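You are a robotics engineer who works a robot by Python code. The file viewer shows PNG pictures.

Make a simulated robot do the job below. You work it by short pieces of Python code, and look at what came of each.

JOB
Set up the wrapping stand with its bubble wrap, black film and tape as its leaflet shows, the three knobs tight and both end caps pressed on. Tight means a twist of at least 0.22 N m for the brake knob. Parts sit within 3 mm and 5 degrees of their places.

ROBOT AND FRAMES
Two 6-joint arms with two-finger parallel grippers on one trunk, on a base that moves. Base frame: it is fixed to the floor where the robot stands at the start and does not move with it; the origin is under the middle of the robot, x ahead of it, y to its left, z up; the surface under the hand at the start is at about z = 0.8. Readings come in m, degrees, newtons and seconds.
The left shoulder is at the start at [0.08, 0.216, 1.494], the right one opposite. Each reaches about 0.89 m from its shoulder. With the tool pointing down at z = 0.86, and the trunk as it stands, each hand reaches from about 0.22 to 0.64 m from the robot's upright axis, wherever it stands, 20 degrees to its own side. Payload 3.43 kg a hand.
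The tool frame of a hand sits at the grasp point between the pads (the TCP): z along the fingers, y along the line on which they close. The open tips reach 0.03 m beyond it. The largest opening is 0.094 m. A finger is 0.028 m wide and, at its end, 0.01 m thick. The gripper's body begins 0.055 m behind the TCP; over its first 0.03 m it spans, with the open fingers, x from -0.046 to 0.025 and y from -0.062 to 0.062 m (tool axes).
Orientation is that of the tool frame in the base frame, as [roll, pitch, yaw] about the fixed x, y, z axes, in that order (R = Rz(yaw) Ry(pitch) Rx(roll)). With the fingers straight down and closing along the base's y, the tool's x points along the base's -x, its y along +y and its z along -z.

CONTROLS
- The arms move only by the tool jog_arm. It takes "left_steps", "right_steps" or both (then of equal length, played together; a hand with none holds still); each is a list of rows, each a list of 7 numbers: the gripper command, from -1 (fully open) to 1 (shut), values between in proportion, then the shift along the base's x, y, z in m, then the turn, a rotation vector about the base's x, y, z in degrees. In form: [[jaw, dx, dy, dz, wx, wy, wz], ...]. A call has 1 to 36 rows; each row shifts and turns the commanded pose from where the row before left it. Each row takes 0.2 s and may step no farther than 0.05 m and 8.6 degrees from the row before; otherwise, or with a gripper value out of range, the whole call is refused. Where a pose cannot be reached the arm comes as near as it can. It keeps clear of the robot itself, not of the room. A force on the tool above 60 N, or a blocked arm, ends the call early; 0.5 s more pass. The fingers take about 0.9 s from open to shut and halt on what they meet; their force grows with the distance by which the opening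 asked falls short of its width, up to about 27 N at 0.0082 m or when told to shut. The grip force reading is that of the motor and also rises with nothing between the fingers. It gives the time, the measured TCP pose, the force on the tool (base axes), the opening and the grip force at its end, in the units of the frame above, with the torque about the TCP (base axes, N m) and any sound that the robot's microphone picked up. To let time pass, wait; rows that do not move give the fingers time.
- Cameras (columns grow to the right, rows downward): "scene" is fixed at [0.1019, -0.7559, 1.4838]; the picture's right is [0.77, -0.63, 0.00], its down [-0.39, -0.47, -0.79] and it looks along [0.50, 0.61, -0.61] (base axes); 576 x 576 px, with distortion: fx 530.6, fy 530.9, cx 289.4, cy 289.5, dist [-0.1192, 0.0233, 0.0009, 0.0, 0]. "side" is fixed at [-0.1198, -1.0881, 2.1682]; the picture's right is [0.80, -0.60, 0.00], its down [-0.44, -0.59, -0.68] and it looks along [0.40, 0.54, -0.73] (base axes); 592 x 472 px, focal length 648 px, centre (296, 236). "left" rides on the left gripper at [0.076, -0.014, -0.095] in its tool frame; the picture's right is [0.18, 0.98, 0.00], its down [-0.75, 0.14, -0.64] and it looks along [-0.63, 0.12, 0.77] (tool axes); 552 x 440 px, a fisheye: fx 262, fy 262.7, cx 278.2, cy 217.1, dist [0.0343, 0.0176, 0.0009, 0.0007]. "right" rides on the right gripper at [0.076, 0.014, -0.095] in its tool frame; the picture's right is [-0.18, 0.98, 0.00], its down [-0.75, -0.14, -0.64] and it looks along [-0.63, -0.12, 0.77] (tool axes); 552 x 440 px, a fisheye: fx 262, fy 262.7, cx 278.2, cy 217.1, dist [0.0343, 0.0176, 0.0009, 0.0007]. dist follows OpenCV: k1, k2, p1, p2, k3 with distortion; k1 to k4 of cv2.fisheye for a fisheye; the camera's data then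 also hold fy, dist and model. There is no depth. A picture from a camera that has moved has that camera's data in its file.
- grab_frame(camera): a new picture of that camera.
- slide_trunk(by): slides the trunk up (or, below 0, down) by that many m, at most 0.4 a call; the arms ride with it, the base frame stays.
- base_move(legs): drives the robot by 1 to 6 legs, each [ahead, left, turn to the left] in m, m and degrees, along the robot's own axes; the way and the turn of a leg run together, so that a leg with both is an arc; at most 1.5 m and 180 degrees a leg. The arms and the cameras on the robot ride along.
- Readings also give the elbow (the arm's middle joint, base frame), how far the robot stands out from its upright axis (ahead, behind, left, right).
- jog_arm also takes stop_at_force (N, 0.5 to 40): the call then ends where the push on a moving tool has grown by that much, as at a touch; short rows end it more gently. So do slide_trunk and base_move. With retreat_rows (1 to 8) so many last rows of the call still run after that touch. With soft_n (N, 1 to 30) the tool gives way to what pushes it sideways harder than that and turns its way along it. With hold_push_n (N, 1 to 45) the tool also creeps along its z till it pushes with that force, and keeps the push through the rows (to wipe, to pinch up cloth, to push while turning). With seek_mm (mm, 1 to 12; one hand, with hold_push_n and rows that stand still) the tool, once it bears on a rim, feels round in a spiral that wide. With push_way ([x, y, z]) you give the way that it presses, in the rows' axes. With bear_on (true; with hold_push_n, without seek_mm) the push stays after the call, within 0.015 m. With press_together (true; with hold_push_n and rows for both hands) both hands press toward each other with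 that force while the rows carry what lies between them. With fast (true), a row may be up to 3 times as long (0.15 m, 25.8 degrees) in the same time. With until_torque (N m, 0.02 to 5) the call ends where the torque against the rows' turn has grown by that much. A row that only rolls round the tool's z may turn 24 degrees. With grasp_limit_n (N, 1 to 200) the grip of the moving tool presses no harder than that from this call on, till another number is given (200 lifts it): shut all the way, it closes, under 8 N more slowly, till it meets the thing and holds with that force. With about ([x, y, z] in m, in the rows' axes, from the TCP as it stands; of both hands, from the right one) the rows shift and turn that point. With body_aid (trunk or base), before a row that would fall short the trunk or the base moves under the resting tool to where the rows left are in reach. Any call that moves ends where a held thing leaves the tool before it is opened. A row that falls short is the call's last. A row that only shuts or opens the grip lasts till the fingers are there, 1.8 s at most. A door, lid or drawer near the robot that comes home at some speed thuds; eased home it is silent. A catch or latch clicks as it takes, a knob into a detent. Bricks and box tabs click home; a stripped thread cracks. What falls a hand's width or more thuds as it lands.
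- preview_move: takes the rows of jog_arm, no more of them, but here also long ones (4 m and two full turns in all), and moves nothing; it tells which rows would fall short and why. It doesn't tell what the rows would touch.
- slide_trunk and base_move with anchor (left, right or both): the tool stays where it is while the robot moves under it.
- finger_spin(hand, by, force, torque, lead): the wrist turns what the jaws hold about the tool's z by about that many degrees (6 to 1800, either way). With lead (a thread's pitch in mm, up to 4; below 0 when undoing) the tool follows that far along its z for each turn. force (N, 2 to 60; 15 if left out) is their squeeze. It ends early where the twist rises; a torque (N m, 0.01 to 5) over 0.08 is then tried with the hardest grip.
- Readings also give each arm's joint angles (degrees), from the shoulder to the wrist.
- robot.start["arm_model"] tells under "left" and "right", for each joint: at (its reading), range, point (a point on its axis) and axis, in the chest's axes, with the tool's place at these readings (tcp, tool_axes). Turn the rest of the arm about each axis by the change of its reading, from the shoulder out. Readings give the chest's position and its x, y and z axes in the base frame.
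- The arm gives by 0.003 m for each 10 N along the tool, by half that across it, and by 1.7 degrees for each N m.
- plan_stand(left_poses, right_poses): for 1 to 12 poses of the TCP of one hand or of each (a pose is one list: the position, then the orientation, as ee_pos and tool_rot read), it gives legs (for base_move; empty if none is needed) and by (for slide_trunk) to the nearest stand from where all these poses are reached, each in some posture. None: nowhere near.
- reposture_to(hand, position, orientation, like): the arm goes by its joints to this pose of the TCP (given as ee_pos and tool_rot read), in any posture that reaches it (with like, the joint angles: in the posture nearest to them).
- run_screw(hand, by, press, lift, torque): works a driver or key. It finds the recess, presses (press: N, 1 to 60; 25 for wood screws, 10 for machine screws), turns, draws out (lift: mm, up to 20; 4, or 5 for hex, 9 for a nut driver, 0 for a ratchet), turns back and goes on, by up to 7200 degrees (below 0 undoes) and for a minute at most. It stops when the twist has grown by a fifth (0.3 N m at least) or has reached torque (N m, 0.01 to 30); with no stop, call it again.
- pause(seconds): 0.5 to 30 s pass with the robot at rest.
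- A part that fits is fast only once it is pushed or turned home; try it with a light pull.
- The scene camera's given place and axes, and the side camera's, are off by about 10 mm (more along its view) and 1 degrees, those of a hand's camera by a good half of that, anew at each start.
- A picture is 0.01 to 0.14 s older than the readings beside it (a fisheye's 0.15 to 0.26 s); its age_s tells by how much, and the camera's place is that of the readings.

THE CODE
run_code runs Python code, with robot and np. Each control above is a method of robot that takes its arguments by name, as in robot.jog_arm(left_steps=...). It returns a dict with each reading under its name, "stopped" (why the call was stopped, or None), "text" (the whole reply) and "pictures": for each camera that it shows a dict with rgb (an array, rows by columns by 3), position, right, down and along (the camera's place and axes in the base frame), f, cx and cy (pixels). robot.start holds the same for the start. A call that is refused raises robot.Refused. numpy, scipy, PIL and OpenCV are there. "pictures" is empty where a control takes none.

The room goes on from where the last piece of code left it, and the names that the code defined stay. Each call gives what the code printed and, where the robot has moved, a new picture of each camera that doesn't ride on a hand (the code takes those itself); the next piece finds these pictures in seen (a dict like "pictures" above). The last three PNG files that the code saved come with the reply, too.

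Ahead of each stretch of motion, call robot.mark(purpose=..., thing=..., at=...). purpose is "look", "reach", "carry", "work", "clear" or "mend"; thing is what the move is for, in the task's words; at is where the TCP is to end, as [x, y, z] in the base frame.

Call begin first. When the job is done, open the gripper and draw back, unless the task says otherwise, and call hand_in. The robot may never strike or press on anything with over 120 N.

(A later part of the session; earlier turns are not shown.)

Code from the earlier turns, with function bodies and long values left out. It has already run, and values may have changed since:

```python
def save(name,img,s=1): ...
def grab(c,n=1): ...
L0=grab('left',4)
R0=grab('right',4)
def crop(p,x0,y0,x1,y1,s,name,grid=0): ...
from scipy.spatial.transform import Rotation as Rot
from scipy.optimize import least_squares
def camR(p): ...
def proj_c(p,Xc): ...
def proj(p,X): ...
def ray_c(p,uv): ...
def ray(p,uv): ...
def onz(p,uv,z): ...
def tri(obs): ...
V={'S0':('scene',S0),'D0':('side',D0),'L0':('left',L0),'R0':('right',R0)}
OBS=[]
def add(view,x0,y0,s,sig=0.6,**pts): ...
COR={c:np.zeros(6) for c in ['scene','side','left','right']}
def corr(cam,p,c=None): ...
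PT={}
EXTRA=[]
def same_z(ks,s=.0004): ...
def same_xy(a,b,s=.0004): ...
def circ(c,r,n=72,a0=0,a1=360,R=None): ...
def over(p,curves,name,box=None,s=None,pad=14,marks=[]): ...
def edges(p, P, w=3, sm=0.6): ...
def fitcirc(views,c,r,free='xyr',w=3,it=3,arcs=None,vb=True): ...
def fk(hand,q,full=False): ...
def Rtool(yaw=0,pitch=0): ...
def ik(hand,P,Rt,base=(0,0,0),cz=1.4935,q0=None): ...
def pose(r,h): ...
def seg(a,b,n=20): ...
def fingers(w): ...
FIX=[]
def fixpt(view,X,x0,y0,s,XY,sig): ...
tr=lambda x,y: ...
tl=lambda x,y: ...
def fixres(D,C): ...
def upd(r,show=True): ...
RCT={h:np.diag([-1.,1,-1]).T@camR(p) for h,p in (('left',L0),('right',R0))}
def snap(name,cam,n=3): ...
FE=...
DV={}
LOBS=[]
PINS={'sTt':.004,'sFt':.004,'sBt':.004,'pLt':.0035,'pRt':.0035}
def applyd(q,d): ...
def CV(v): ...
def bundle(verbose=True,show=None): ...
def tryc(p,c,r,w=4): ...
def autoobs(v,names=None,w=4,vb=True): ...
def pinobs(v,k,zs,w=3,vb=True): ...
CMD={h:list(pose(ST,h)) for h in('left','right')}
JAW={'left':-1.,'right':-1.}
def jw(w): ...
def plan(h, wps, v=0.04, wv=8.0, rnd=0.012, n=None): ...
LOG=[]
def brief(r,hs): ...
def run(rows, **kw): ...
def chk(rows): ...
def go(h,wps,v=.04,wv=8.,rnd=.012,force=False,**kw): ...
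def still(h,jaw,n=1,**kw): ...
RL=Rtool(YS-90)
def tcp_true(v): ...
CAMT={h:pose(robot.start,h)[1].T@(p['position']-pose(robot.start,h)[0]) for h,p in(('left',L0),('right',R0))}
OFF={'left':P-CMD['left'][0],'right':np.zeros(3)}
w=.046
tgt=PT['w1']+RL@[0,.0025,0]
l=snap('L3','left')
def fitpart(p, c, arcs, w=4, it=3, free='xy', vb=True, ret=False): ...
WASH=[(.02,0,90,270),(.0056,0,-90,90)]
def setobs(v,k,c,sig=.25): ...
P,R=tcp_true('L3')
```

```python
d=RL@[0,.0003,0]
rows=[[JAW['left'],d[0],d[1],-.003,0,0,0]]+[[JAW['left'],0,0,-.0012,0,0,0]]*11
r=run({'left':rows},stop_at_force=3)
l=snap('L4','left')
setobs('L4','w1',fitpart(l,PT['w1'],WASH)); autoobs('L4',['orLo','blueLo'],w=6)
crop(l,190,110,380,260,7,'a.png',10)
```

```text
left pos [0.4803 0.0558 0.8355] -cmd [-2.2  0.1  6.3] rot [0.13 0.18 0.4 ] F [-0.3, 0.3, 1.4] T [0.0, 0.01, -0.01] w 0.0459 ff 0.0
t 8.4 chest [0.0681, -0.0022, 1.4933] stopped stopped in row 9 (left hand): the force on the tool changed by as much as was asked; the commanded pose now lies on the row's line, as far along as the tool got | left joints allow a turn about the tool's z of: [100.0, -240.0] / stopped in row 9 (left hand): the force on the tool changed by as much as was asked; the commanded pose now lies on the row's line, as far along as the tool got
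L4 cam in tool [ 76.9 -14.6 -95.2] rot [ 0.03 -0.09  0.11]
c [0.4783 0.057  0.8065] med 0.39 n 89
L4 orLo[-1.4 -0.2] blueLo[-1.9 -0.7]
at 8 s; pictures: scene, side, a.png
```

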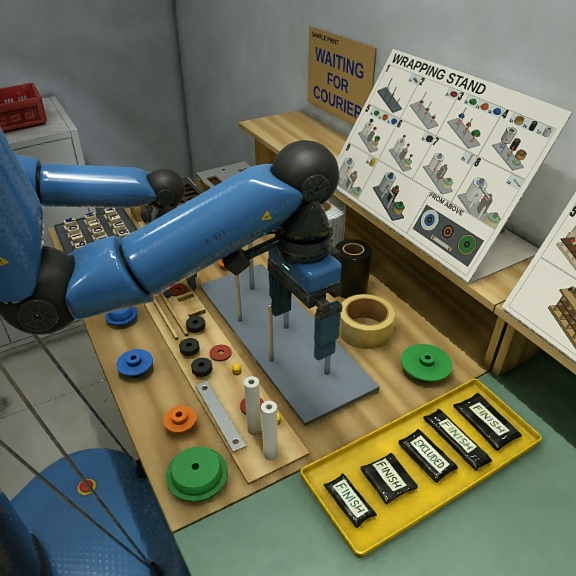

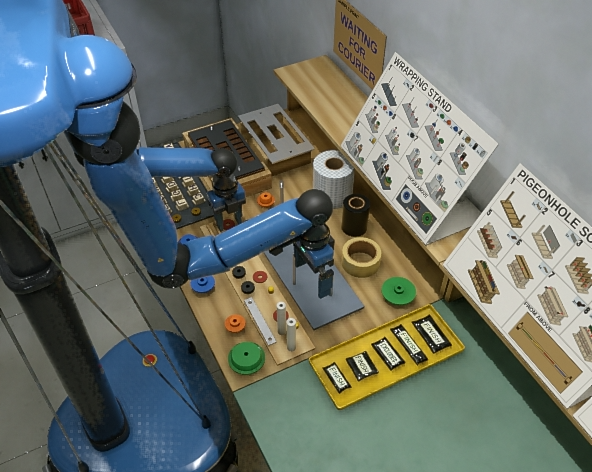

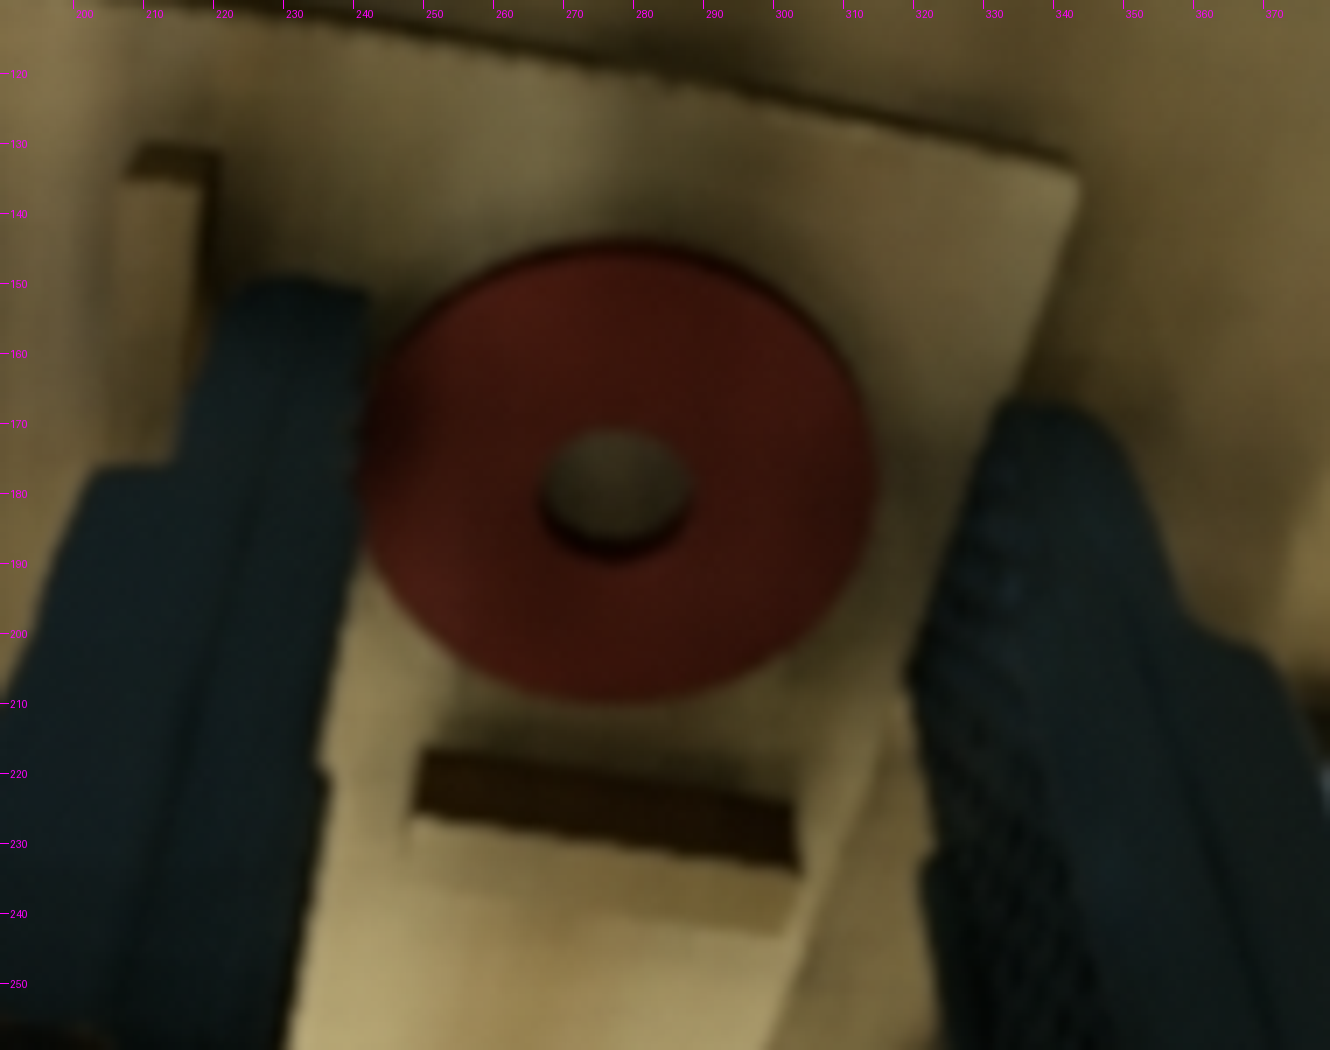

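```python
import re
def run(rows,**kw):
    r=robot.jog_arm(**{h+'_steps':np.asarray(a,float).tolist() for h,a in rows.items()},**kw); upd(r,False); LOG.append(r['text'])
    m=re.search(r'in row (\d+)',r['stopped'] or '')
    for h,a in rows.items():
        a=np.asarray(a,float); k=int(m.group(1)) if m else len(a); a=a[:k]
        JAW[h]=a[-1,0]; CMD[h][0]=CMD[h][0]+a[:,1:4].sum(0)
        for w in a[:,4:]: CMD[h][1]=Rot.from_rotvec(np.radians(w)).as_matrix()@CMD[h][1]
        if m and np.linalg.norm(a[-1,1:4])>0:
            u=a[-1,1:4]/np.linalg.norm(a[-1,1:4]); CMD[h][0]=CMD[h][0]+u*((pose(r,h)[0]-OFF[h]-CMD[h][0])@u)
    brief(r,rows)
    if any(k in kw for k in('hold_push_n','soft_n','seek_mm')):
        for h in rows: CMD[h][0]=pose(r,h)[0]-OFF[h]
    return r
OFF['left']=np.array([-.0004,.0012,.0005])
CMD['left'][0]=np.array([0.4825,0.05565,0.8350])
d=RL@[0,-.0011,0]
rows=[[JAW['left'],d[0],d[1],.0006,0,0,0]]+[[JAW['left'],0,0,-.001,0,0,0]]*7
r=run({'left':rows},stop_at_force=3)
l=snap('L5','left')
setobs('L5','w1',fitpart(l,PT['w1'],WASH)); autoobs('L5',['orLo','blueLo'],w=6)
crop(l,190,110,380,260,7,'a.png',10)
```

```text
left pos [0.4797 0.0559 0.8375] -cmd [-1.7  0.1  0.5] rot [0.13 0.18 0.4 ] F [0.2, 0.1, 0.8] T [0.0, -0.04, -0.01] w 0.0459 ff 0.1
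t 9.6 chest [0.0682, -0.0023, 1.4933] stopped stopped in row 4 (left hand): the force on the tool changed by as much as was asked; the commanded pose now lies on the row's line, as far along as the tool got | left joints allow a turn about the tool's z of: [100.0, -240.0] / stopped in row 4 (left hand): the force on the tool changed by as much as was asked; the commanded pose now lies on the row's line, as far along as the tool got
L5 cam in tool [ 76.6 -14.2 -93.2] rot [ 0.04 -0.12  0.04]
c [0.479  0.0575 0.8065] med 0.39 n 90
L5 orLo[-0.6  0.5] blueLo[-1.1 -0.5]
at 10 s; pictures: scene, side, a.png
```

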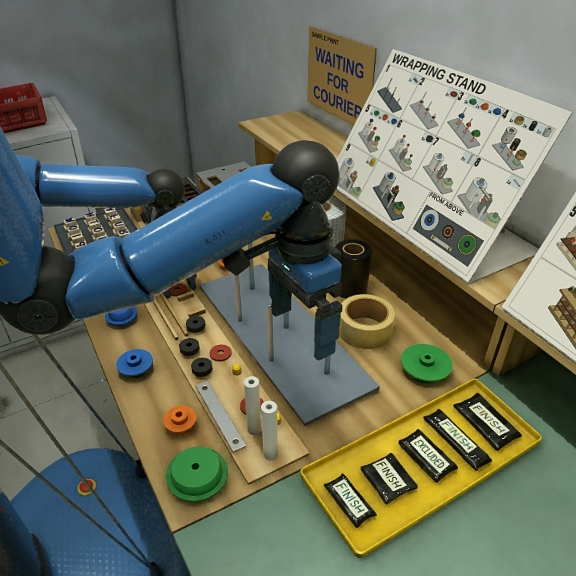

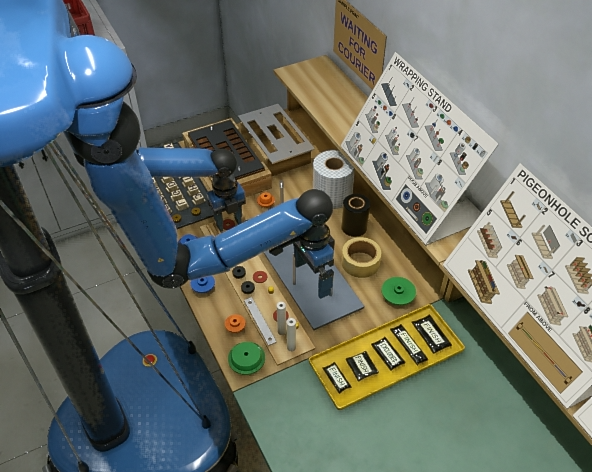

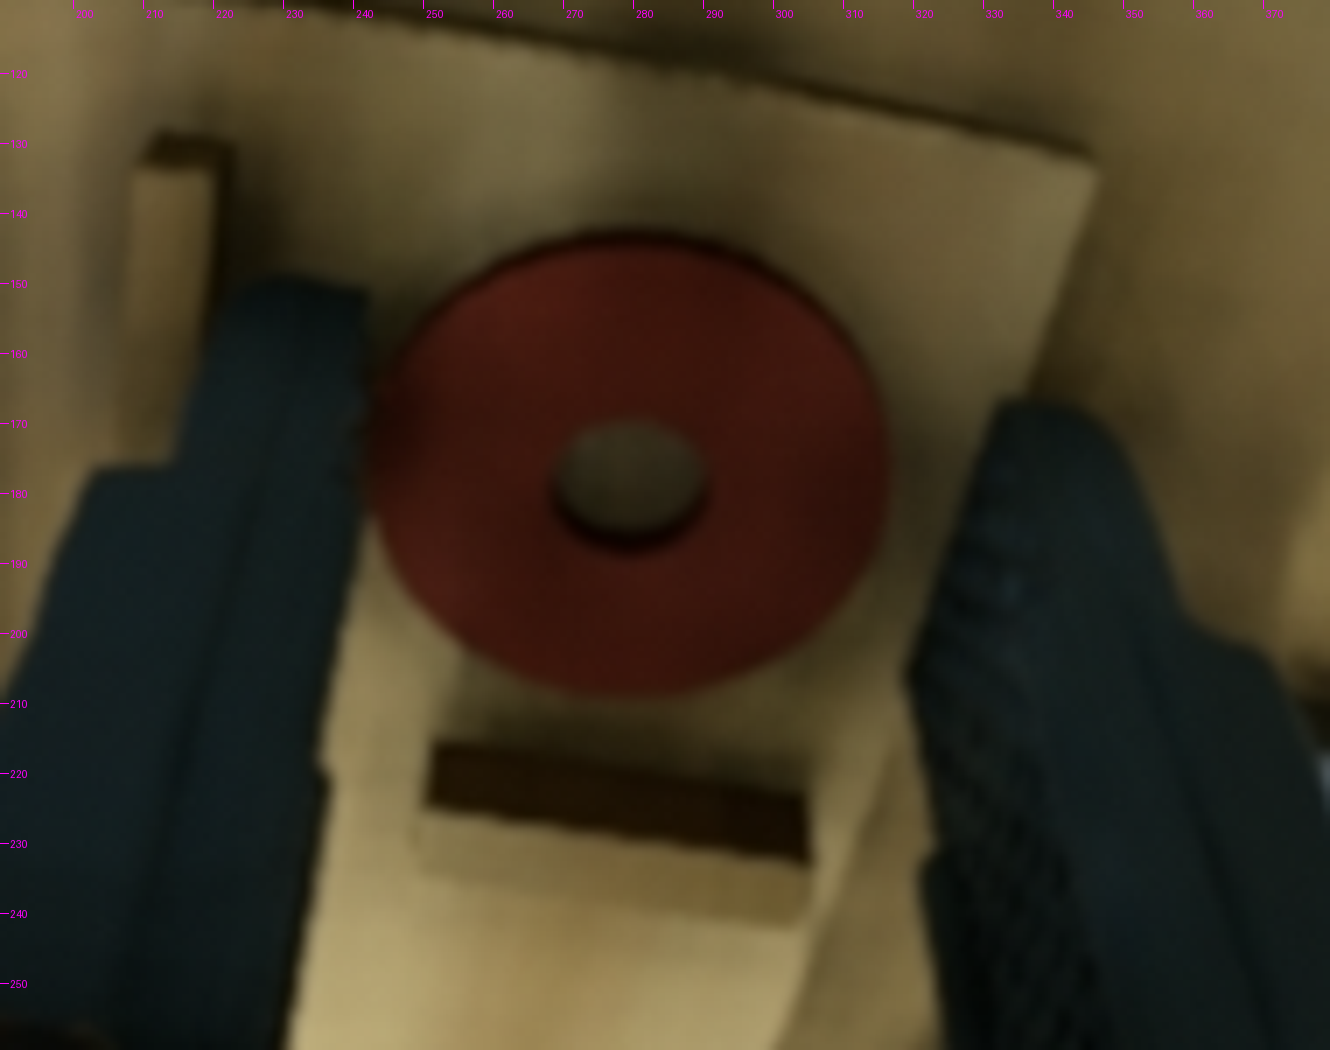

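```python
r=run({'left':[[jw(.046),0,0,.0004,0,0,0],[jw(.028),0,0,0,0,0,0],[jw(.028),0,0,0,0,0,0]]},grasp_limit_n=15)
l=snap('L6','left')
crop(l,190,110,380,260,7,'a.png',10)
```

```text
left pos [0.4797 0.0562 0.8375] -cmd [-1.7  0.4  0.1] rot [0.13 0.18 0.4 ] F [0.2, -0.6, 0.5] T [0.05, 0.01, 0.0] w 0.0383 ff 13.4
t 10.9 chest [0.0682, -0.0022, 1.4934] stopped None | left joints allow a turn about the tool's z of: [100.0, -240.0]
L6 cam in tool [ 76.5 -14.7 -94.4] rot [-0.16 -0.1   0.08]
at 11 s; pictures: scene, side, a.png
```

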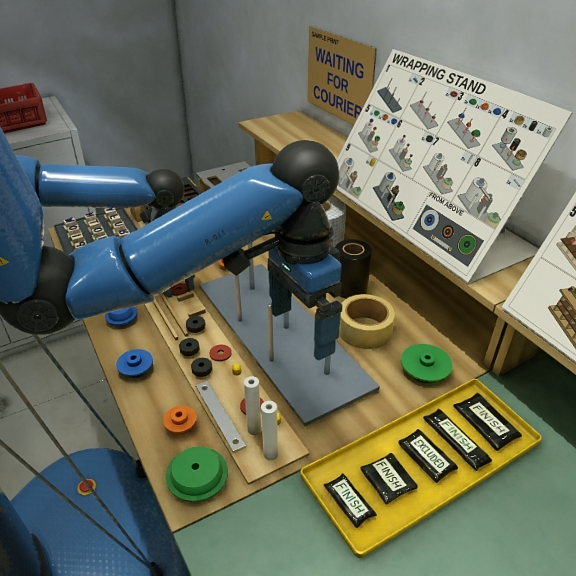

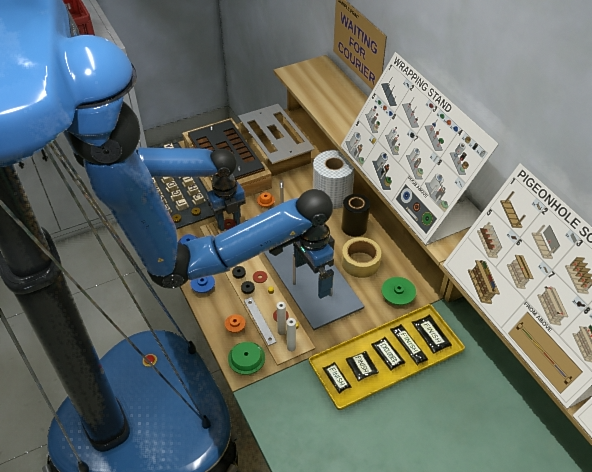

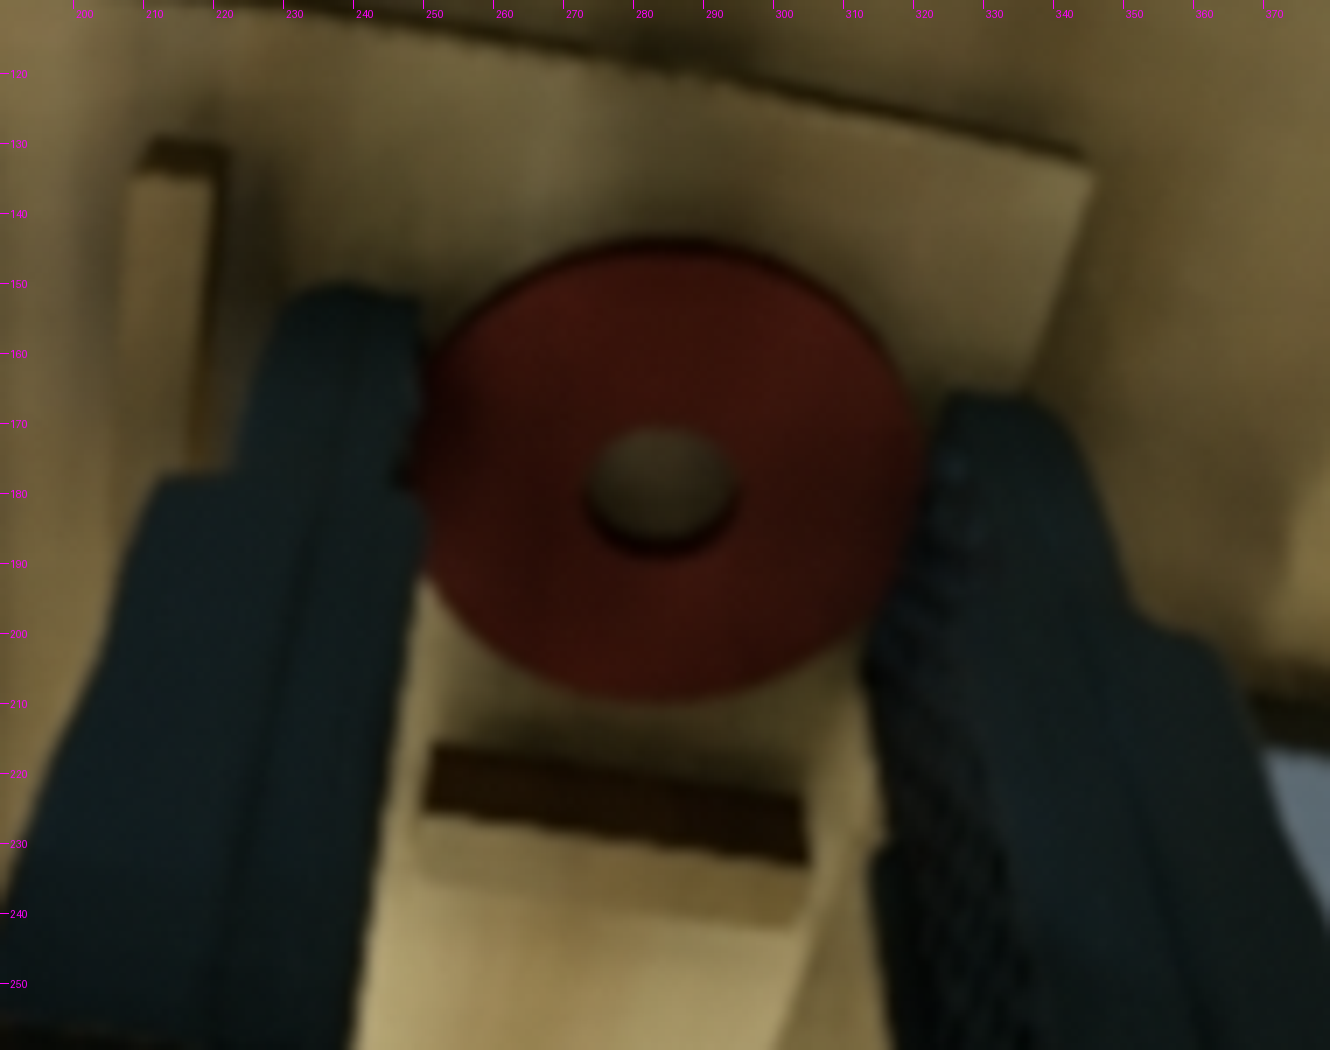

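```python
# finger corners in the tool frame, with a small visual set-back
FIXT=[]
def fixt(cam,sx,sy,w,x0,y0,s,XY,sig): FIXT.append((cam,np.array([sx*.0135,sy*(w/2+.0012),.0295]),np.array([x0+XY[0]/s-.5,y0+XY[1]/s-.5]),sig))
fixt('right',1,1,.094,135,137,4,(920,109),1.2); fixt('right',-1,1,.094,135,137,4,(919,283),1.5); fixt('right',1,-1,.094,135,137,4,(215,228),1.2); fixt('right',-1,-1,.094,135,137,4,(277,358),1.8)
fixt('left',1,-1,.094,144,117,4,(211,114),1.2); fixt('left',-1,-1,.094,144,117,4,(209,285),1.5); fixt('left',1,1,.094,144,117,4,(915,230),1.4); fixt('left',-1,1,.094,144,117,4,(848,372),1.8)
fixt('left',1,-1,.0459,190,110,7,(367,291),1.2); fixt('left',1,1,.0459,190,110,7,(1000,399),1.2); fixt('left',-1,1,.0459,190,110,7,(907,668),1.5)
def toolcam(cam,c=None):
    p=dict(L0 if cam=='left' else R0); p['position']=CAMT[cam].copy(); p['right'],p['down'],p['along']=RCT[cam].T; return corr(cam,p,c)
def fixres2(D,C): return np.concatenate([(proj(toolcam(cam,C[cam]),X)[0]-uv)/sg for cam,X,uv,sg in FIXT])
FIX[:]=[(v,X,uv,2.) for v,X,uv,sg in FIX if v=='S0']
EXTRA.append(fixres2)
EXTRA.append(lambda D,C:(D['trFL'][2]-.8062)/.0003)
bundle(show=['w1','orLo','blueLo','trNL','trFL','sBt','sFt','sTt','pLt','sBb'])
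print(np.round(fixres2(PT,COR).reshape(-1,2),1))
for v in['L2','L3','L4','L5']: print(v,tcp_true(v)[0])
# held washer in the tool frame
l=CV('L6'); P6,R6=tcp_true('L5'); 
tc=toolcam('left'); 
def flipcam(cam):
    # the hand camera in a frame at the TCP with z up (tool x -> -x)
    tc=toolcam(cam); F=np.diag([-1.,1,-1]); q=dict(tc); q['position']=F@tc['position']; q['right'],q['down'],q['along']=(F@camR(tc)).T; return q
def incam(v):
    q=flipcam(V[v][0]); q['rgb']=V[v][1]['rgb']; return q
hw=fitpart(incam('L6'),[0,0,PT['w1'][2]-P6[2]],[(.02,0,120,240),(.0056,0,-90,90)])
hw2=fitpart(incam('L5'),[0,-.002,PT['w1'][2]-P6[2]],[(.02,0,70,290),(.0056,0,-90,90)],free='xyz')
```

```text
scene [11.8  3.4 -9.2] [-0.14 -0.03  0.02] sd [1.9 2.  2.3] [0.12 0.11 0.13]
side [ 3.   0.4 -3.9] [-0.59 -0.26 -0.21] sd [4.  4.2 4.3] [0.14 0.13 0.14]
left [-1.3 -1.3  3. ] [-0.39  0.03  0.09] sd [0.5 0.5 0.7] [0.18 0.14 0.13]
right [-0.1 -8.4  0.6] [ 0.47 -0.17 -0.03] sd [0.5 0.5 0.8] [0.14 0.14 0.12]
L0 [ 0.4 -0.7 -0.3] [-0.08  0.04  0.06]
R0 [-0.3 -0.1 -0.1] [ 0.03  0.   -0.1 ]
L1 [1.  0.3 0.7] [ 0.02 -0.1  -0.05]
R1 [0.1 1.  0.2] [0.   0.02 0.11]
L2 [0.3 0.6 0.2] [-0.03  0.    0.08]
L3 [-2.2 -0.5  0.7] [-0.03  0.1  -0.07]
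L4 [ 0.3 -0.1 -0.1] [ 0.01 -0.06  0.02]
L5 [-0.3 -0.5 -0.1] [-0.01 -0.05 -0.07]
trNL [0.4094 0.1005 0.8044] sd [0.8 0.7 1.4] S0:0.1 L2:0.0
trFL [0.5112 0.0848 0.806 ] sd [0.5 0.5 0.3] S0:0.7 R0:0.8 L0:0.2 L2:0.4 L3:0.5
sTt [ 0.5575 -0.3194  0.9088] sd [1.  0.8 1. ] S0:0.4 D0:0.4 R0:0.5 R1:0.3
sBt [ 0.5999 -0.0426  0.9825] sd [0.9 0.9 1.3] D0:0.3 R0:0.3
sFt [ 0.578  -0.1829  0.9587] sd [0.7 0.8 0.9] D0:0.6 L0:0.8 R1:1.7
pLt [ 0.521  -0.11    0.9369] sd [0.6 0.6 0.7] R0:0.5 L0:0.9 R1:1.0
sBb [ 0.5999 -0.0427  0.8126] sd [0.8 0.8 0.8] L0:0.7 R0:0.8 S1:0.2 R1:1.3
blueLo [0.3486 0.0551 0.8295] sd [0.7 0.7 0.6] S0:0.1 L2:0.0 L3:0.1 L4:0.1 L5:0.1
orLo [0.6206 0.0724 0.83  ] sd [0.6 0.5 0.6] L0:0.0 R0:0.1 L1:0.1 D1:0.1 L2:0.3 L3:0.1 L4:0.1 L5:0.1
w1 [0.4786 0.0581 0.8091] sd [0.5 0.5 0.6] L0:0.1 L1:0.1 L2:0.1 L3:0.1 R0:0.2 S0:0.1 D1:0.1 L4:0.1 L5:0.0
[[-0.7  0.7]
 [-0.6 -1.1]
 [-0.1 -0.6]
 [ 0.5  1.3]
 [ 0.5 -0.6]
 [ 0.4 -0.5]
 [ 0.1 -0.1]
 [ 0.2  0.7]
 [ 0.4 -0.6]
 [ 0.1 -0.7]
 [-0.1 -0. ]]
L2 [0.4787 0.0588 0.8652]
L3 [0.481  0.057  0.8465]
L4 [0.482  0.0565 0.8349]
L5 [0.4811 0.0557 0.8349]
c [-0.0019  0.0001 -0.0259] med 0.42 n 73
c [-0.0034 -0.003  -0.0237] med 0.21 n 99
at 11 s; pictures: none, as the robot has not moved
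```

```python
for v in ['L0','L1','L2','L3','L4','L5']:
    p=CV(v); d=p['position']-PT['w1']; a=np.degrees(np.arctan2(d[1],d[0]))
    print(v,end=' '); fitcirc([p],PT['w1'],.02,'xyr',w=2,arcs=[[(a+75,a+285)]]); print('   hole',end=' '); fitcirc([p],PT['w1'],.0055,'xyr',w=1.5,arcs=[[(a-100,a+100)]])
for v in ['L0','L2','L3','L5']:
    p=CV(v); print(v,'orLo',end=' '); fitcirc([p],PT['orLo'],.005,'xyr',w=1.5)
```

```text
L0 c [0.4787 0.0586 0.8091] d 39.4 med 0.04 n 32
   hole c [0.4788 0.0582 0.8091] d 11.4 med 0.09 n 40
L1 c [0.4785 0.0584 0.8091] d 39.6 med 0.03 n 31
   hole c [0.4786 0.058  0.8091] d 11.3 med 0.06 n 40
L2 c [0.4786 0.0576 0.8091] d 39.8 med 0.11 n 42
   hole c [0.4785 0.0583 0.8091] d 11.3 med 0.11 n 40
L3 c [0.4786 0.0576 0.8091] d 39.8 med 0.10 n 39
   hole c [0.4785 0.0577 0.8091] d 12.3 med 0.10 n 40
L4 c [0.4786 0.0576 0.8091] d 39.9 med 0.11 n 41
   hole c [0.4786 0.0577 0.8091] d 12.1 med 0.09 n 40
L5 c [0.4787 0.0575 0.8091] d 39.9 med 0.10 n 41
   hole c [0.4786 0.0575 0.8091] d 12.4 med 0.10 n 40
L0 orLo c [0.6205 0.0724 0.83  ] d 10.1 med 0.09 n 72
L2 orLo c [0.6208 0.0721 0.83  ] d 10.2 med 0.02 n 72
L3 orLo c [0.6206 0.0724 0.83  ] d 10.3 med 0.03 n 72
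L5 orLo c [0.6205 0.0724 0.83  ] d 10.3 med 0.01 n 72
at 11 s; pictures: none, as the robot has not moved
```

```python
WASH=[(.02,0,75,285),(.006,0,-100,100)]
for v,k in [('L0','w1'),('L1','w1'),('L2','w1'),('L3','w1'),('L4','w1'),('L5','w1'),('R0','w2'),('R0','w3'),('R1','w2'),('R1','w3')]:
    setobs(v,k,fitpart(CV(v),PT[k],WASH,w=2,vb=False))
bundle(verbose=False)
P6,R6=tcp_true('L5'); print(P6,PT['w1'],PT['sBt'])
hw=fitpart(incam('L6'),[0,0,PT['w1'][2]-P6[2]],[(.02,0,120,240),(.006,0,-100,100)])
FL=np.diag([-1.,1,-1])
HELD={'left':FL@hw}
OFF['left']=P6-CMD['left'][0]+[0,0,.0004]; print(OFF, np.degrees(Rot.from_matrix(R6@CMD['left'][1].T).as_rotvec()))
OFF['left']=np.array([-.0004,.0008,0.]); CMD['left'][0]=P6-OFF['left']
tgt=PT['sBt']+[0,0,.003+.012]-RL@HELD['left']
robot.mark(purpose='carry',thing='washer to the bubble wrap spindle',at=[.6,-.043,.93])
c=CMD['left'][0]
go('left',[(c+[0,0,.05],RL),([.53,.02,1.015],RL),(tgt-OFF['left'],RL)],rnd=.015)
l=snap('L7','left'); save('a.png',l['rgb'],2)
over(l,[seg(PT[k[:2]+'b'],PT[k],30) for k in PINS],'b.png',box=(150,100,400,300))
```

```text
[0.481  0.0558 0.8349] [0.4785 0.0581 0.8095] [ 0.5998 -0.0427  0.9826]
c [-0.0018 -0.0002 -0.0254] med 0.11 n 76
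{'left': array([-0.0004, -0.    , -0.0021]), 'right': array([0., 0., 0.])} [0.0103 0.1878 0.289 ]
left pos [ 0.5984 -0.0433  1.0241] -cmd [-1.7  2.   1.1] rot [0.11 0.08 0.4 ] F [0.2, 0.0, -0.9] T [0.01, 0.03, -0.04] w 0.0383 ff 13.0
t 13.4 chest [0.0682, -0.0022, 1.4933] stopped None | left joints allow a turn about the tool's z of: [100.0, -240.0]
L7 cam in tool [ 76.1 -15.6 -95.3] rot [ 0.01 -0.09  0.06]
b.png box (150, 100, 400, 300) s 4
at 13 s; pictures: scene, side, a.png, b.png
```

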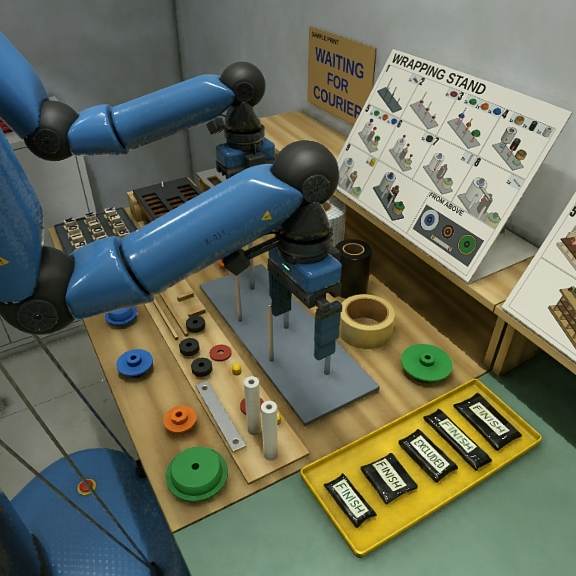

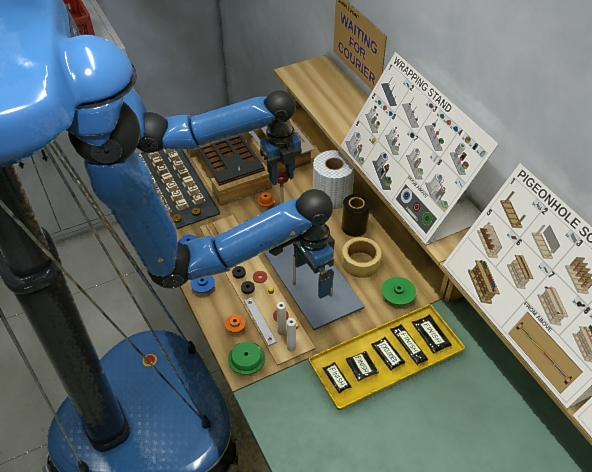

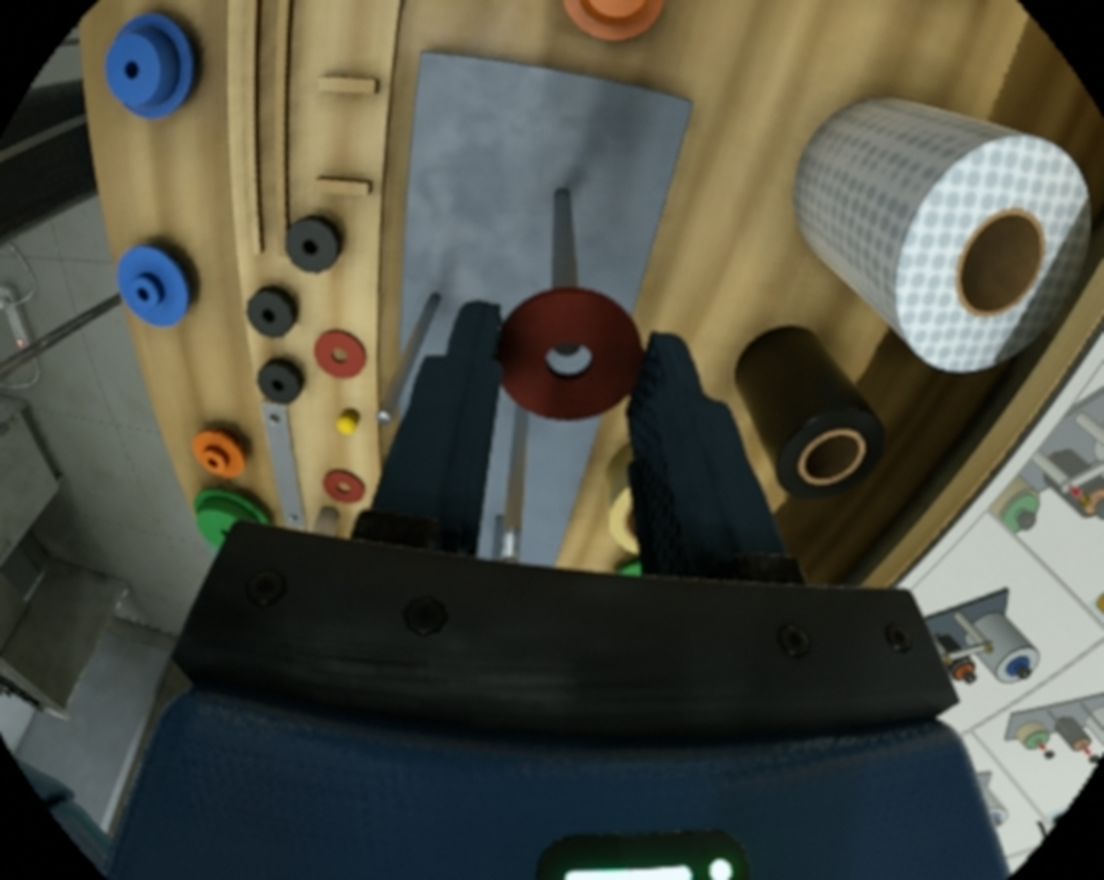

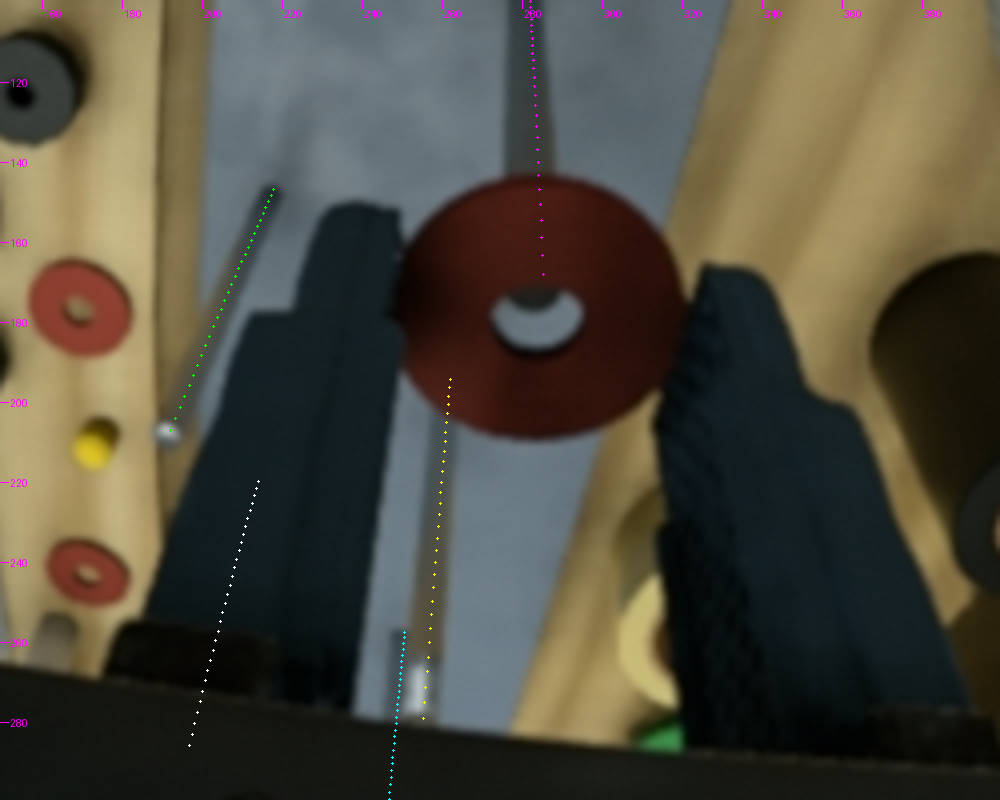

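```python
FE.update({'bub':[.0255],'film':[.019]}); 
for k in('w1','w2','w3'): FE.pop(k,None)
autoobs('L7',['kA','kB','kC','blueLo','blueUp','orUp','barL','bub','film'])
for k in('w2','w3'): setobs('L7',k,fitpart(CV('L7'),PT[k],WASH,w=2))
add('L7',0,0,2,sig=.7,plNL=(422,53),plFL=(692,102),pLb=(436,297),sBb=(562,193))
add('L7',150,100,4,pLt=(167,431),cap1=(93,451))
pinobs('L7','sBt',[.83,.86,.89,.92,.94,.95]); pinobs('L7','pLt',[.825,.85,.88,.91]); pinobs('L7','sFt',[.87,.89,.91,.93])
for v in('L0','L1'):
    pinobs(v,'sBt',[.825,.84,.86]); pinobs(v,'sFt',[.825,.85,.88,.91,.94]); pinobs(v,'pLt',[.825,.85,.88,.91]); pinobs(v,'pRt',[.825,.85,.88]); pinobs(v,'sTt',[.825,.85])
pinobs('R0','sTt',[.825,.85,.88]); pinobs('R0','pLt',[.825,.85,.88,.91]); pinobs('R0','sBt',[.83,.88,.93,.96])
pinobs('R1','sTt',[.825,.85,.88]); pinobs('R1','pLt',[.825,.85,.88,.91]); pinobs('R1','pRt',[.825,.85,.88,.91]); pinobs('R1','sFt',[.83,.86,.89,.92]); pinobs('R1','sBt',[.83,.86,.89])
pinobs('S0','sTt',[.825,.85,.88],2); pinobs('S0','pRt',[.825,.85,.88,.91],2); pinobs('S1','pLt',[.825,.85,.88],2); pinobs('S1','sBt',[.825,.85],2)
bundle(show=list(PINS)+['bub','film','w2','w3','blueLo','blueUp','orUp','cap1'])
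l=CV('L7'); P,R=tcp_true('L7'); print(P,P-CMD['left'][0])
hw=fitpart(incam('L7'),hw,[(.02,0,120,240),(.006,0,-60,60)])
print('washer',P+R@FL@hw,'pin',PT['sBt'])
over(l,[circ(PT['sBt'],.004),circ(P+R@FL@hw,.006),circ(P+R@FL@hw,.02)],'a.png')
```

```text
L7 kA[-0.2  0.1] kB[-0.2  0.1] blueLo[-0.1 -1.8] blueUp[-1.  -2.1] orUp[0.9 1.6]
c [ 0.4435 -0.158   0.8096] med 0.11 n 102
c [ 0.4149 -0.295   0.8095] med 0.10 n 96
L7 sBt -1.4(d9.1) -1.5(d9.2) - - - -
L7 pLt 0.0(d7.4) -0.0(d7.4) -0.0(d7.2) -0.3(d7.4)
L7 sFt -0.7(d9.1) -0.7(d9.2) -0.6(d9.3) -0.7(d9.1)
L0 sBt - - -
L0 sFt - - - - 1.0(d7.6)
L0 pLt 0.3(d7.8) 0.4(d7.1) 0.0(d7.2) -0.4(d7.6)
L0 pRt 0.1(d7.6) -0.0(d7.4) 0.1(d6.8)
L0 sTt 0.2(d9.4) 0.2(d9.4)
L1 sBt - - -
L1 sFt - 0.5(d9.3) - - 0.7(d7.6)
L1 pLt 0.3(d7.8) 0.2(d7.3) -0.1(d7.2) -0.7(d7.6)
L1 pRt 0.2(d8.0) -0.3(d8.2) -0.4(d7.7)
L1 sTt 0.3(d9.4) 0.2(d9.3)
R0 sTt - - -
R0 pLt -0.5(d7.9) -0.6(d7.6) -0.7(d7.8) -0.5(d8.1)
R0 sBt - -0.2(d9.3) 0.8(d8.1) -
R1 sTt - -0.1(d9.4) -
R1 pLt -0.4(d8.0) -0.3(d8.3) -0.6(d7.6) 0.6(d5.9)
R1 pRt -0.1(d7.9) -0.3(d7.5) -0.4(d7.4) -0.4(d7.5)
R1 sFt - 0.2(d9.5) - -
R1 sBt - -0.0(d9.4) -0.1(d9.4)
S0 sTt - 0.0(d9.8) 0.3(d8.6)
S0 pRt -0.2(d8.5) -0.4(d6.1) -0.5(d6.8) -0.3(d8.0)
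S1 pLt -0.5(d7.9) -1.0(d5.5) -0.2(d8.1)
S1 sBt - -0.1(d9.6)
scene [12.   3.7 -8.4] [-0.13 -0.07  0.05] sd [1.8 1.8 2.1] [0.11 0.1  0.11]
side [ 3.6  0.8 -2.5] [-0.58 -0.3  -0.17] sd [3.8 4.  3.9] [0.13 0.13 0.13]
left [-1.4 -0.7  3. ] [-0.17  0.03  0.12] sd [0.4 0.4 0.6] [0.11 0.11 0.11]
right [ 0.1 -8.3  0.7] [ 0.55 -0.19 -0.02] sd [0.5 0.5 0.8] [0.13 0.13 0.12]
R0 [-0.4  0.1 -0.1] [ 0.03  0.01 -0.1 ]
L1 [1.5 0.1 0.5] [ 0.02 -0.09 -0.04]
R1 [0.1 1.1 0.1] [0.01 0.02 0.12]
L2 [0.  0.4 0.1] [-0.03  0.01  0.07]
L3 [-2.5 -0.6  0.7] [-0.03  0.11 -0.08]
L4 [ 0.  -0.2 -0.2] [ 0.01 -0.05  0.01]
L5 [-0.6 -0.6 -0.2] [-0.   -0.04 -0.08]
L7 [0.9 0.5 0.9] [ 0.04 -0.    0.02]
cap1 [ 0.4403 -0.2143  0.8187] sd [0.7 0.8 1.1] S0:0.9 D0:0.2 R0:0.2 R1:1.1 L7:0.2
pRt [ 0.5023 -0.2337  0.9368] sd [0.6 0.6 0.7] S0:0.4 R1:0.7
sTt [ 0.5572 -0.3191  0.9086] sd [0.7 0.7 0.9] S0:0.4 D0:0.4 R0:0.6 R1:0.3
film [ 0.7705 -0.16    0.898 ] sd [6.  5.7 6.2] S0:0.0 D0:0.0
bub [ 0.8053 -0.015   0.9211] sd [3.6 3.5 2.9] S0:0.3 D0:0.0 R1:0.5
sBt [ 0.5993 -0.0426  0.9824] sd [0.5 0.6 1.3] D0:0.3 R0:0.3
sFt [ 0.5781 -0.1823  0.9586] sd [0.5 0.6 0.9] D0:0.8 L0:1.3 R1:2.0
pLt [ 0.5208 -0.1104  0.9368] sd [0.4 0.5 0.6] R0:0.1 L0:0.8 R1:1.2 L7:0.5
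blueUp [ 0.3069 -0.0904  0.8302] sd [0.6 0.7 0.7] S0:0.0 D0:0.1 L7:0.1
orUp [ 0.3061 -0.2504  0.8305] sd [0.8 0.8 0.7] S0:0.0 D0:0.1 L7:0.0
blueLo [0.3482 0.055  0.8295] sd [0.7 0.6 0.6] S0:0.2 L2:0.0 L3:0.1 L4:0.1 L5:0.1 L7:0.1
w2 [ 0.4442 -0.157   0.8095] sd [0.5 0.5 0.6] S0:0.0 D0:0.1 R0:0.0 R1:0.0 L7:0.1
w3 [ 0.416  -0.2932  0.8096] sd [0.7 0.6 0.7] R0:0.1 R1:0.1 L7:0.0
[ 0.5995 -0.0426  1.0246] [-0.0006  0.0027  0.0015]
c [-0.0018 -0.0002 -0.0254] med 0.20 n 59
washer [ 0.5995 -0.0407  0.9991] pin [ 0.5993 -0.0426  0.9824]
a.png box (232, 131, 335, 223) s 11
at 13 s; pictures: a.png
```

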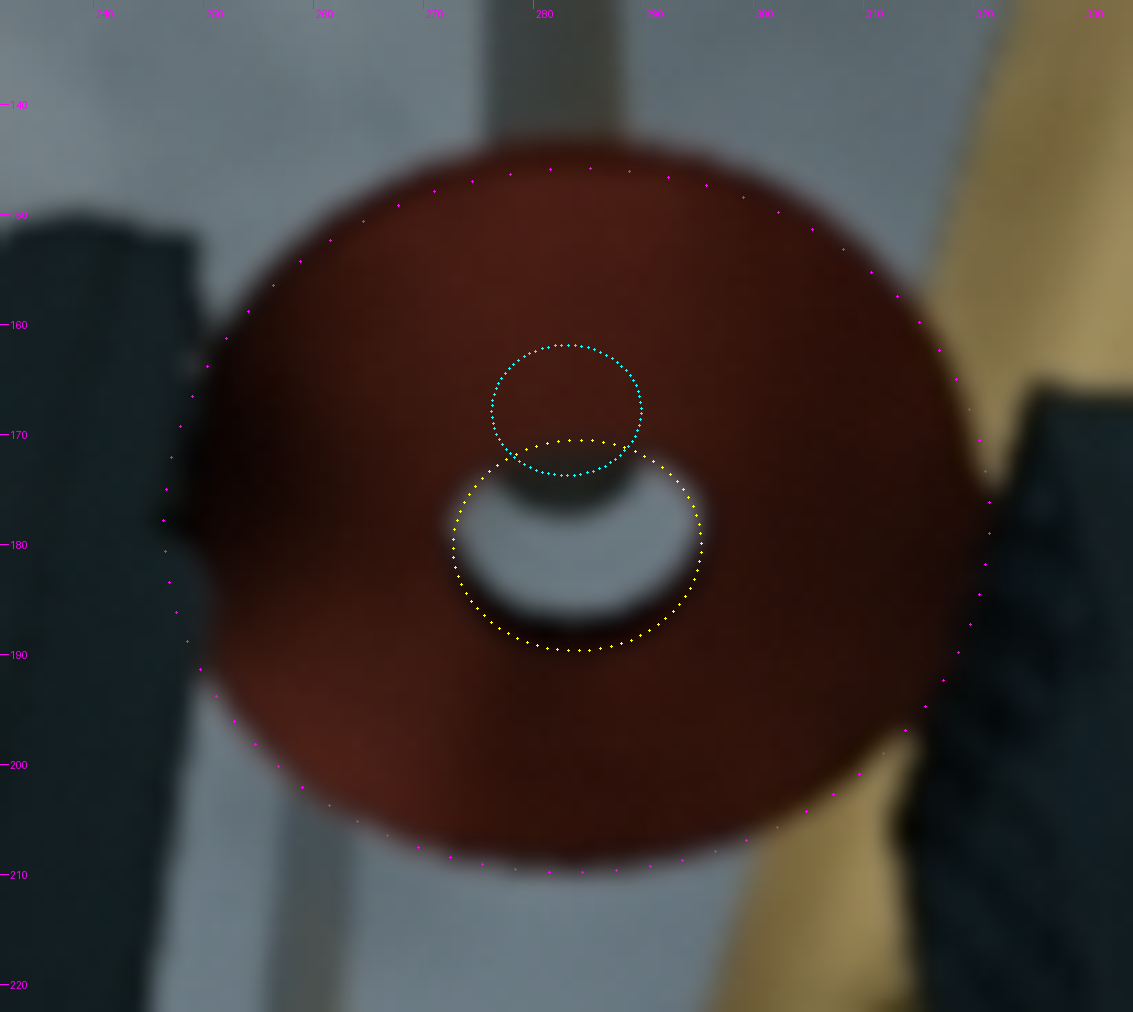

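```python
PINS.update(sTt=.0047,sFt=.0047,sBt=.0047,pLt=.0039,pRt=.0039)
pinobs('L7','sBt',[.83,.86,.89,.92,.94,.95]); pinobs('L7','pLt',[.825,.85,.88,.91]); pinobs('L7','sFt',[.87,.89,.91,.93])
for v in('L0','L1'):
    pinobs(v,'sBt',[.825,.84,.86]); pinobs(v,'sFt',[.825,.85,.88,.91]); pinobs(v,'pLt',[.825,.85,.88,.91]); pinobs(v,'pRt',[.825,.85,.88]); pinobs(v,'sTt',[.825,.85])
pinobs('R0','sTt',[.825,.85,.87]); pinobs('R0','pLt',[.825,.85,.88,.91]); pinobs('R0','sBt',[.83,.88,.95])
pinobs('R1','sTt',[.825,.85,.87]); pinobs('R1','pLt',[.825,.85,.88]); pinobs('R1','pRt',[.825,.85,.88,.91]); pinobs('R1','sFt',[.83,.86,.89,.92]); pinobs('R1','sBt',[.83,.86,.89])
pinobs('S0','sTt',[.825,.85,.88],2); pinobs('S1','sBt',[.825,.85],2)
LOBS[:]=[o for o in LOBS if not(o[0][0]=='S' and o[1][0]=='p')]
add('L7',0,0,1,sig=.5,sBt=(283.5,171.2))
OBS[:]=[o for o in OBS if not(o[0]=='R1' and o[1] in('sFt','sFb','sBb'))]
bundle(show=list(PINS))
l=CV('L7'); P,R=tcp_true('L7'); print(P,P-CMD['left'][0]); print('washer',P+R@FL@hw,'pin',PT['sBt'])
over(CV('R1'),[circ(PT['sFt'],.0047)],'a.png',pad=20); over(CV('L0'),[circ(PT['sFt'],.0047)],'b.png',pad=20); over(CV('R0'),[circ(PT['sBt'],.0047)],'c.png',pad=20)
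```

```text
L7 sBt -0.1(d9.3) -0.1(d9.2) -0.2(d9.6) -0.1(d9.6) -0.2(d9.3) -0.4(d9.3)
L7 pLt 0.1(d7.5) 0.1(d7.4) 0.2(d7.2) 0.0(d7.4)
L7 sFt -0.1(d9.0) -0.1(d9.3) -0.0(d9.3) -0.1(d9.0)
L0 sBt -0.4(d10.1) -0.6(d9.6) -0.7(d9.6)
L0 sFt -0.0(d9.8) -0.1(d9.4) -0.2(d9.3) -0.4(d9.4)
L0 pLt 0.1(d7.8) 0.2(d7.2) -0.0(d7.2) -0.3(d7.6)
L0 pRt 0.0(d7.6) -0.1(d7.4) 0.2(d6.7)
L0 sTt 0.1(d9.6) 0.0(d9.4)
L1 sBt -0.3(d10.5) -0.7(d9.6) -0.9(d9.5)
L1 sFt 0.1(d9.8) -0.1(d9.3) -0.3(d9.3) -0.5(d9.4)
L1 pLt 0.2(d7.8) 0.2(d7.3) 0.0(d7.3) -0.4(d7.6)
L1 pRt 0.2(d8.2) -0.2(d8.2) -0.3(d7.8)
L1 sTt 0.2(d9.6) 0.1(d9.3)
R0 sTt -0.2(d10.0) -0.2(d9.7) -0.2(d9.7)
R0 pLt -0.1(d7.9) -0.2(d7.6) -0.2(d7.8) -0.1(d8.0)
R0 sBt - -0.2(d9.3) 0.4(d8.6)
R1 sTt -0.1(d9.9) -0.1(d9.5) -0.2(d9.3)
R1 pLt -0.1(d8.2) 0.0(d8.3) -0.3(d7.6)
R1 pRt 0.2(d7.8) -0.1(d7.5) -0.1(d7.4) -0.2(d7.5)
R1 sFt - 0.1(d9.4) -0.0(d9.6) -0.1(d9.7)
R1 sBt 0.0(d10.1) -0.2(d9.2) -0.2(d9.5)
S0 sTt 0.3(d10.1) 0.1(d9.8) 0.3(d8.7)
S1 sBt -0.2(d10.5) -0.2(d9.6)
scene [11.9  3.5 -8.9] [-0.14 -0.06  0.03] sd [1.8 1.8 2.1] [0.11 0.1  0.12]
side [ 3.2  0.6 -3.3] [-0.59 -0.28 -0.2 ] sd [3.8 4.  3.8] [0.13 0.12 0.13]
left [-1.4 -0.6  3.2] [-0.11  0.02  0.09] sd [0.4 0.4 0.6] [0.1  0.11 0.11]
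right [-0.  -8.4  0.7] [ 0.49 -0.17 -0.02] sd [0.5 0.5 0.8] [0.13 0.13 0.12]
R0 [-0.3  0.1 -0.1] [ 0.02  0.03 -0.11]
L1 [1.7 0.3 0.6] [-0.   -0.06 -0.05]
R1 [-0.   1.1  0.1] [0.01 0.   0.13]
L2 [0.  0.4 0.1] [-0.03  0.01  0.07]
L3 [-2.5 -0.7  0.7] [-0.03  0.11 -0.07]
L4 [ 0.  -0.2 -0.1] [ 0.   -0.05  0.01]
L5 [-0.6 -0.6 -0.1] [-0.01 -0.05 -0.08]
L7 [0.7 0.5 0.5] [-0.01 -0.01  0.03]
pRt [ 0.5023 -0.2337  0.9368] sd [0.6 0.6 0.7] S0:0.4 R1:0.8
sTt [ 0.5573 -0.3192  0.9087] sd [0.7 0.6 0.9] S0:0.4 D0:0.4 R0:0.5 R1:0.3
sBt [ 0.5991 -0.0432  0.9841] sd [0.5 0.5 0.9] D0:0.1 R0:1.4 L7:0.4
sFt [ 0.578  -0.1824  0.9599] sd [0.5 0.6 0.9] D0:1.1 L0:0.2
pLt [ 0.5209 -0.1104  0.9369] sd [0.4 0.5 0.6] R0:0.1 L0:0.6 R1:1.1 L7:0.6
[ 0.5994 -0.0426  1.0243] [-0.0007  0.0026  0.0013]
washer [ 0.5994 -0.0408  0.9988] pin [ 0.5991 -0.0432  0.9841]
a.png box (463, 210, 511, 257) s 14
b.png box (0, 107, 39, 157) s 14
c.png box (505, 257, 552, 302) s 14
at 13 s; pictures: a.png, b.png, c.png
```

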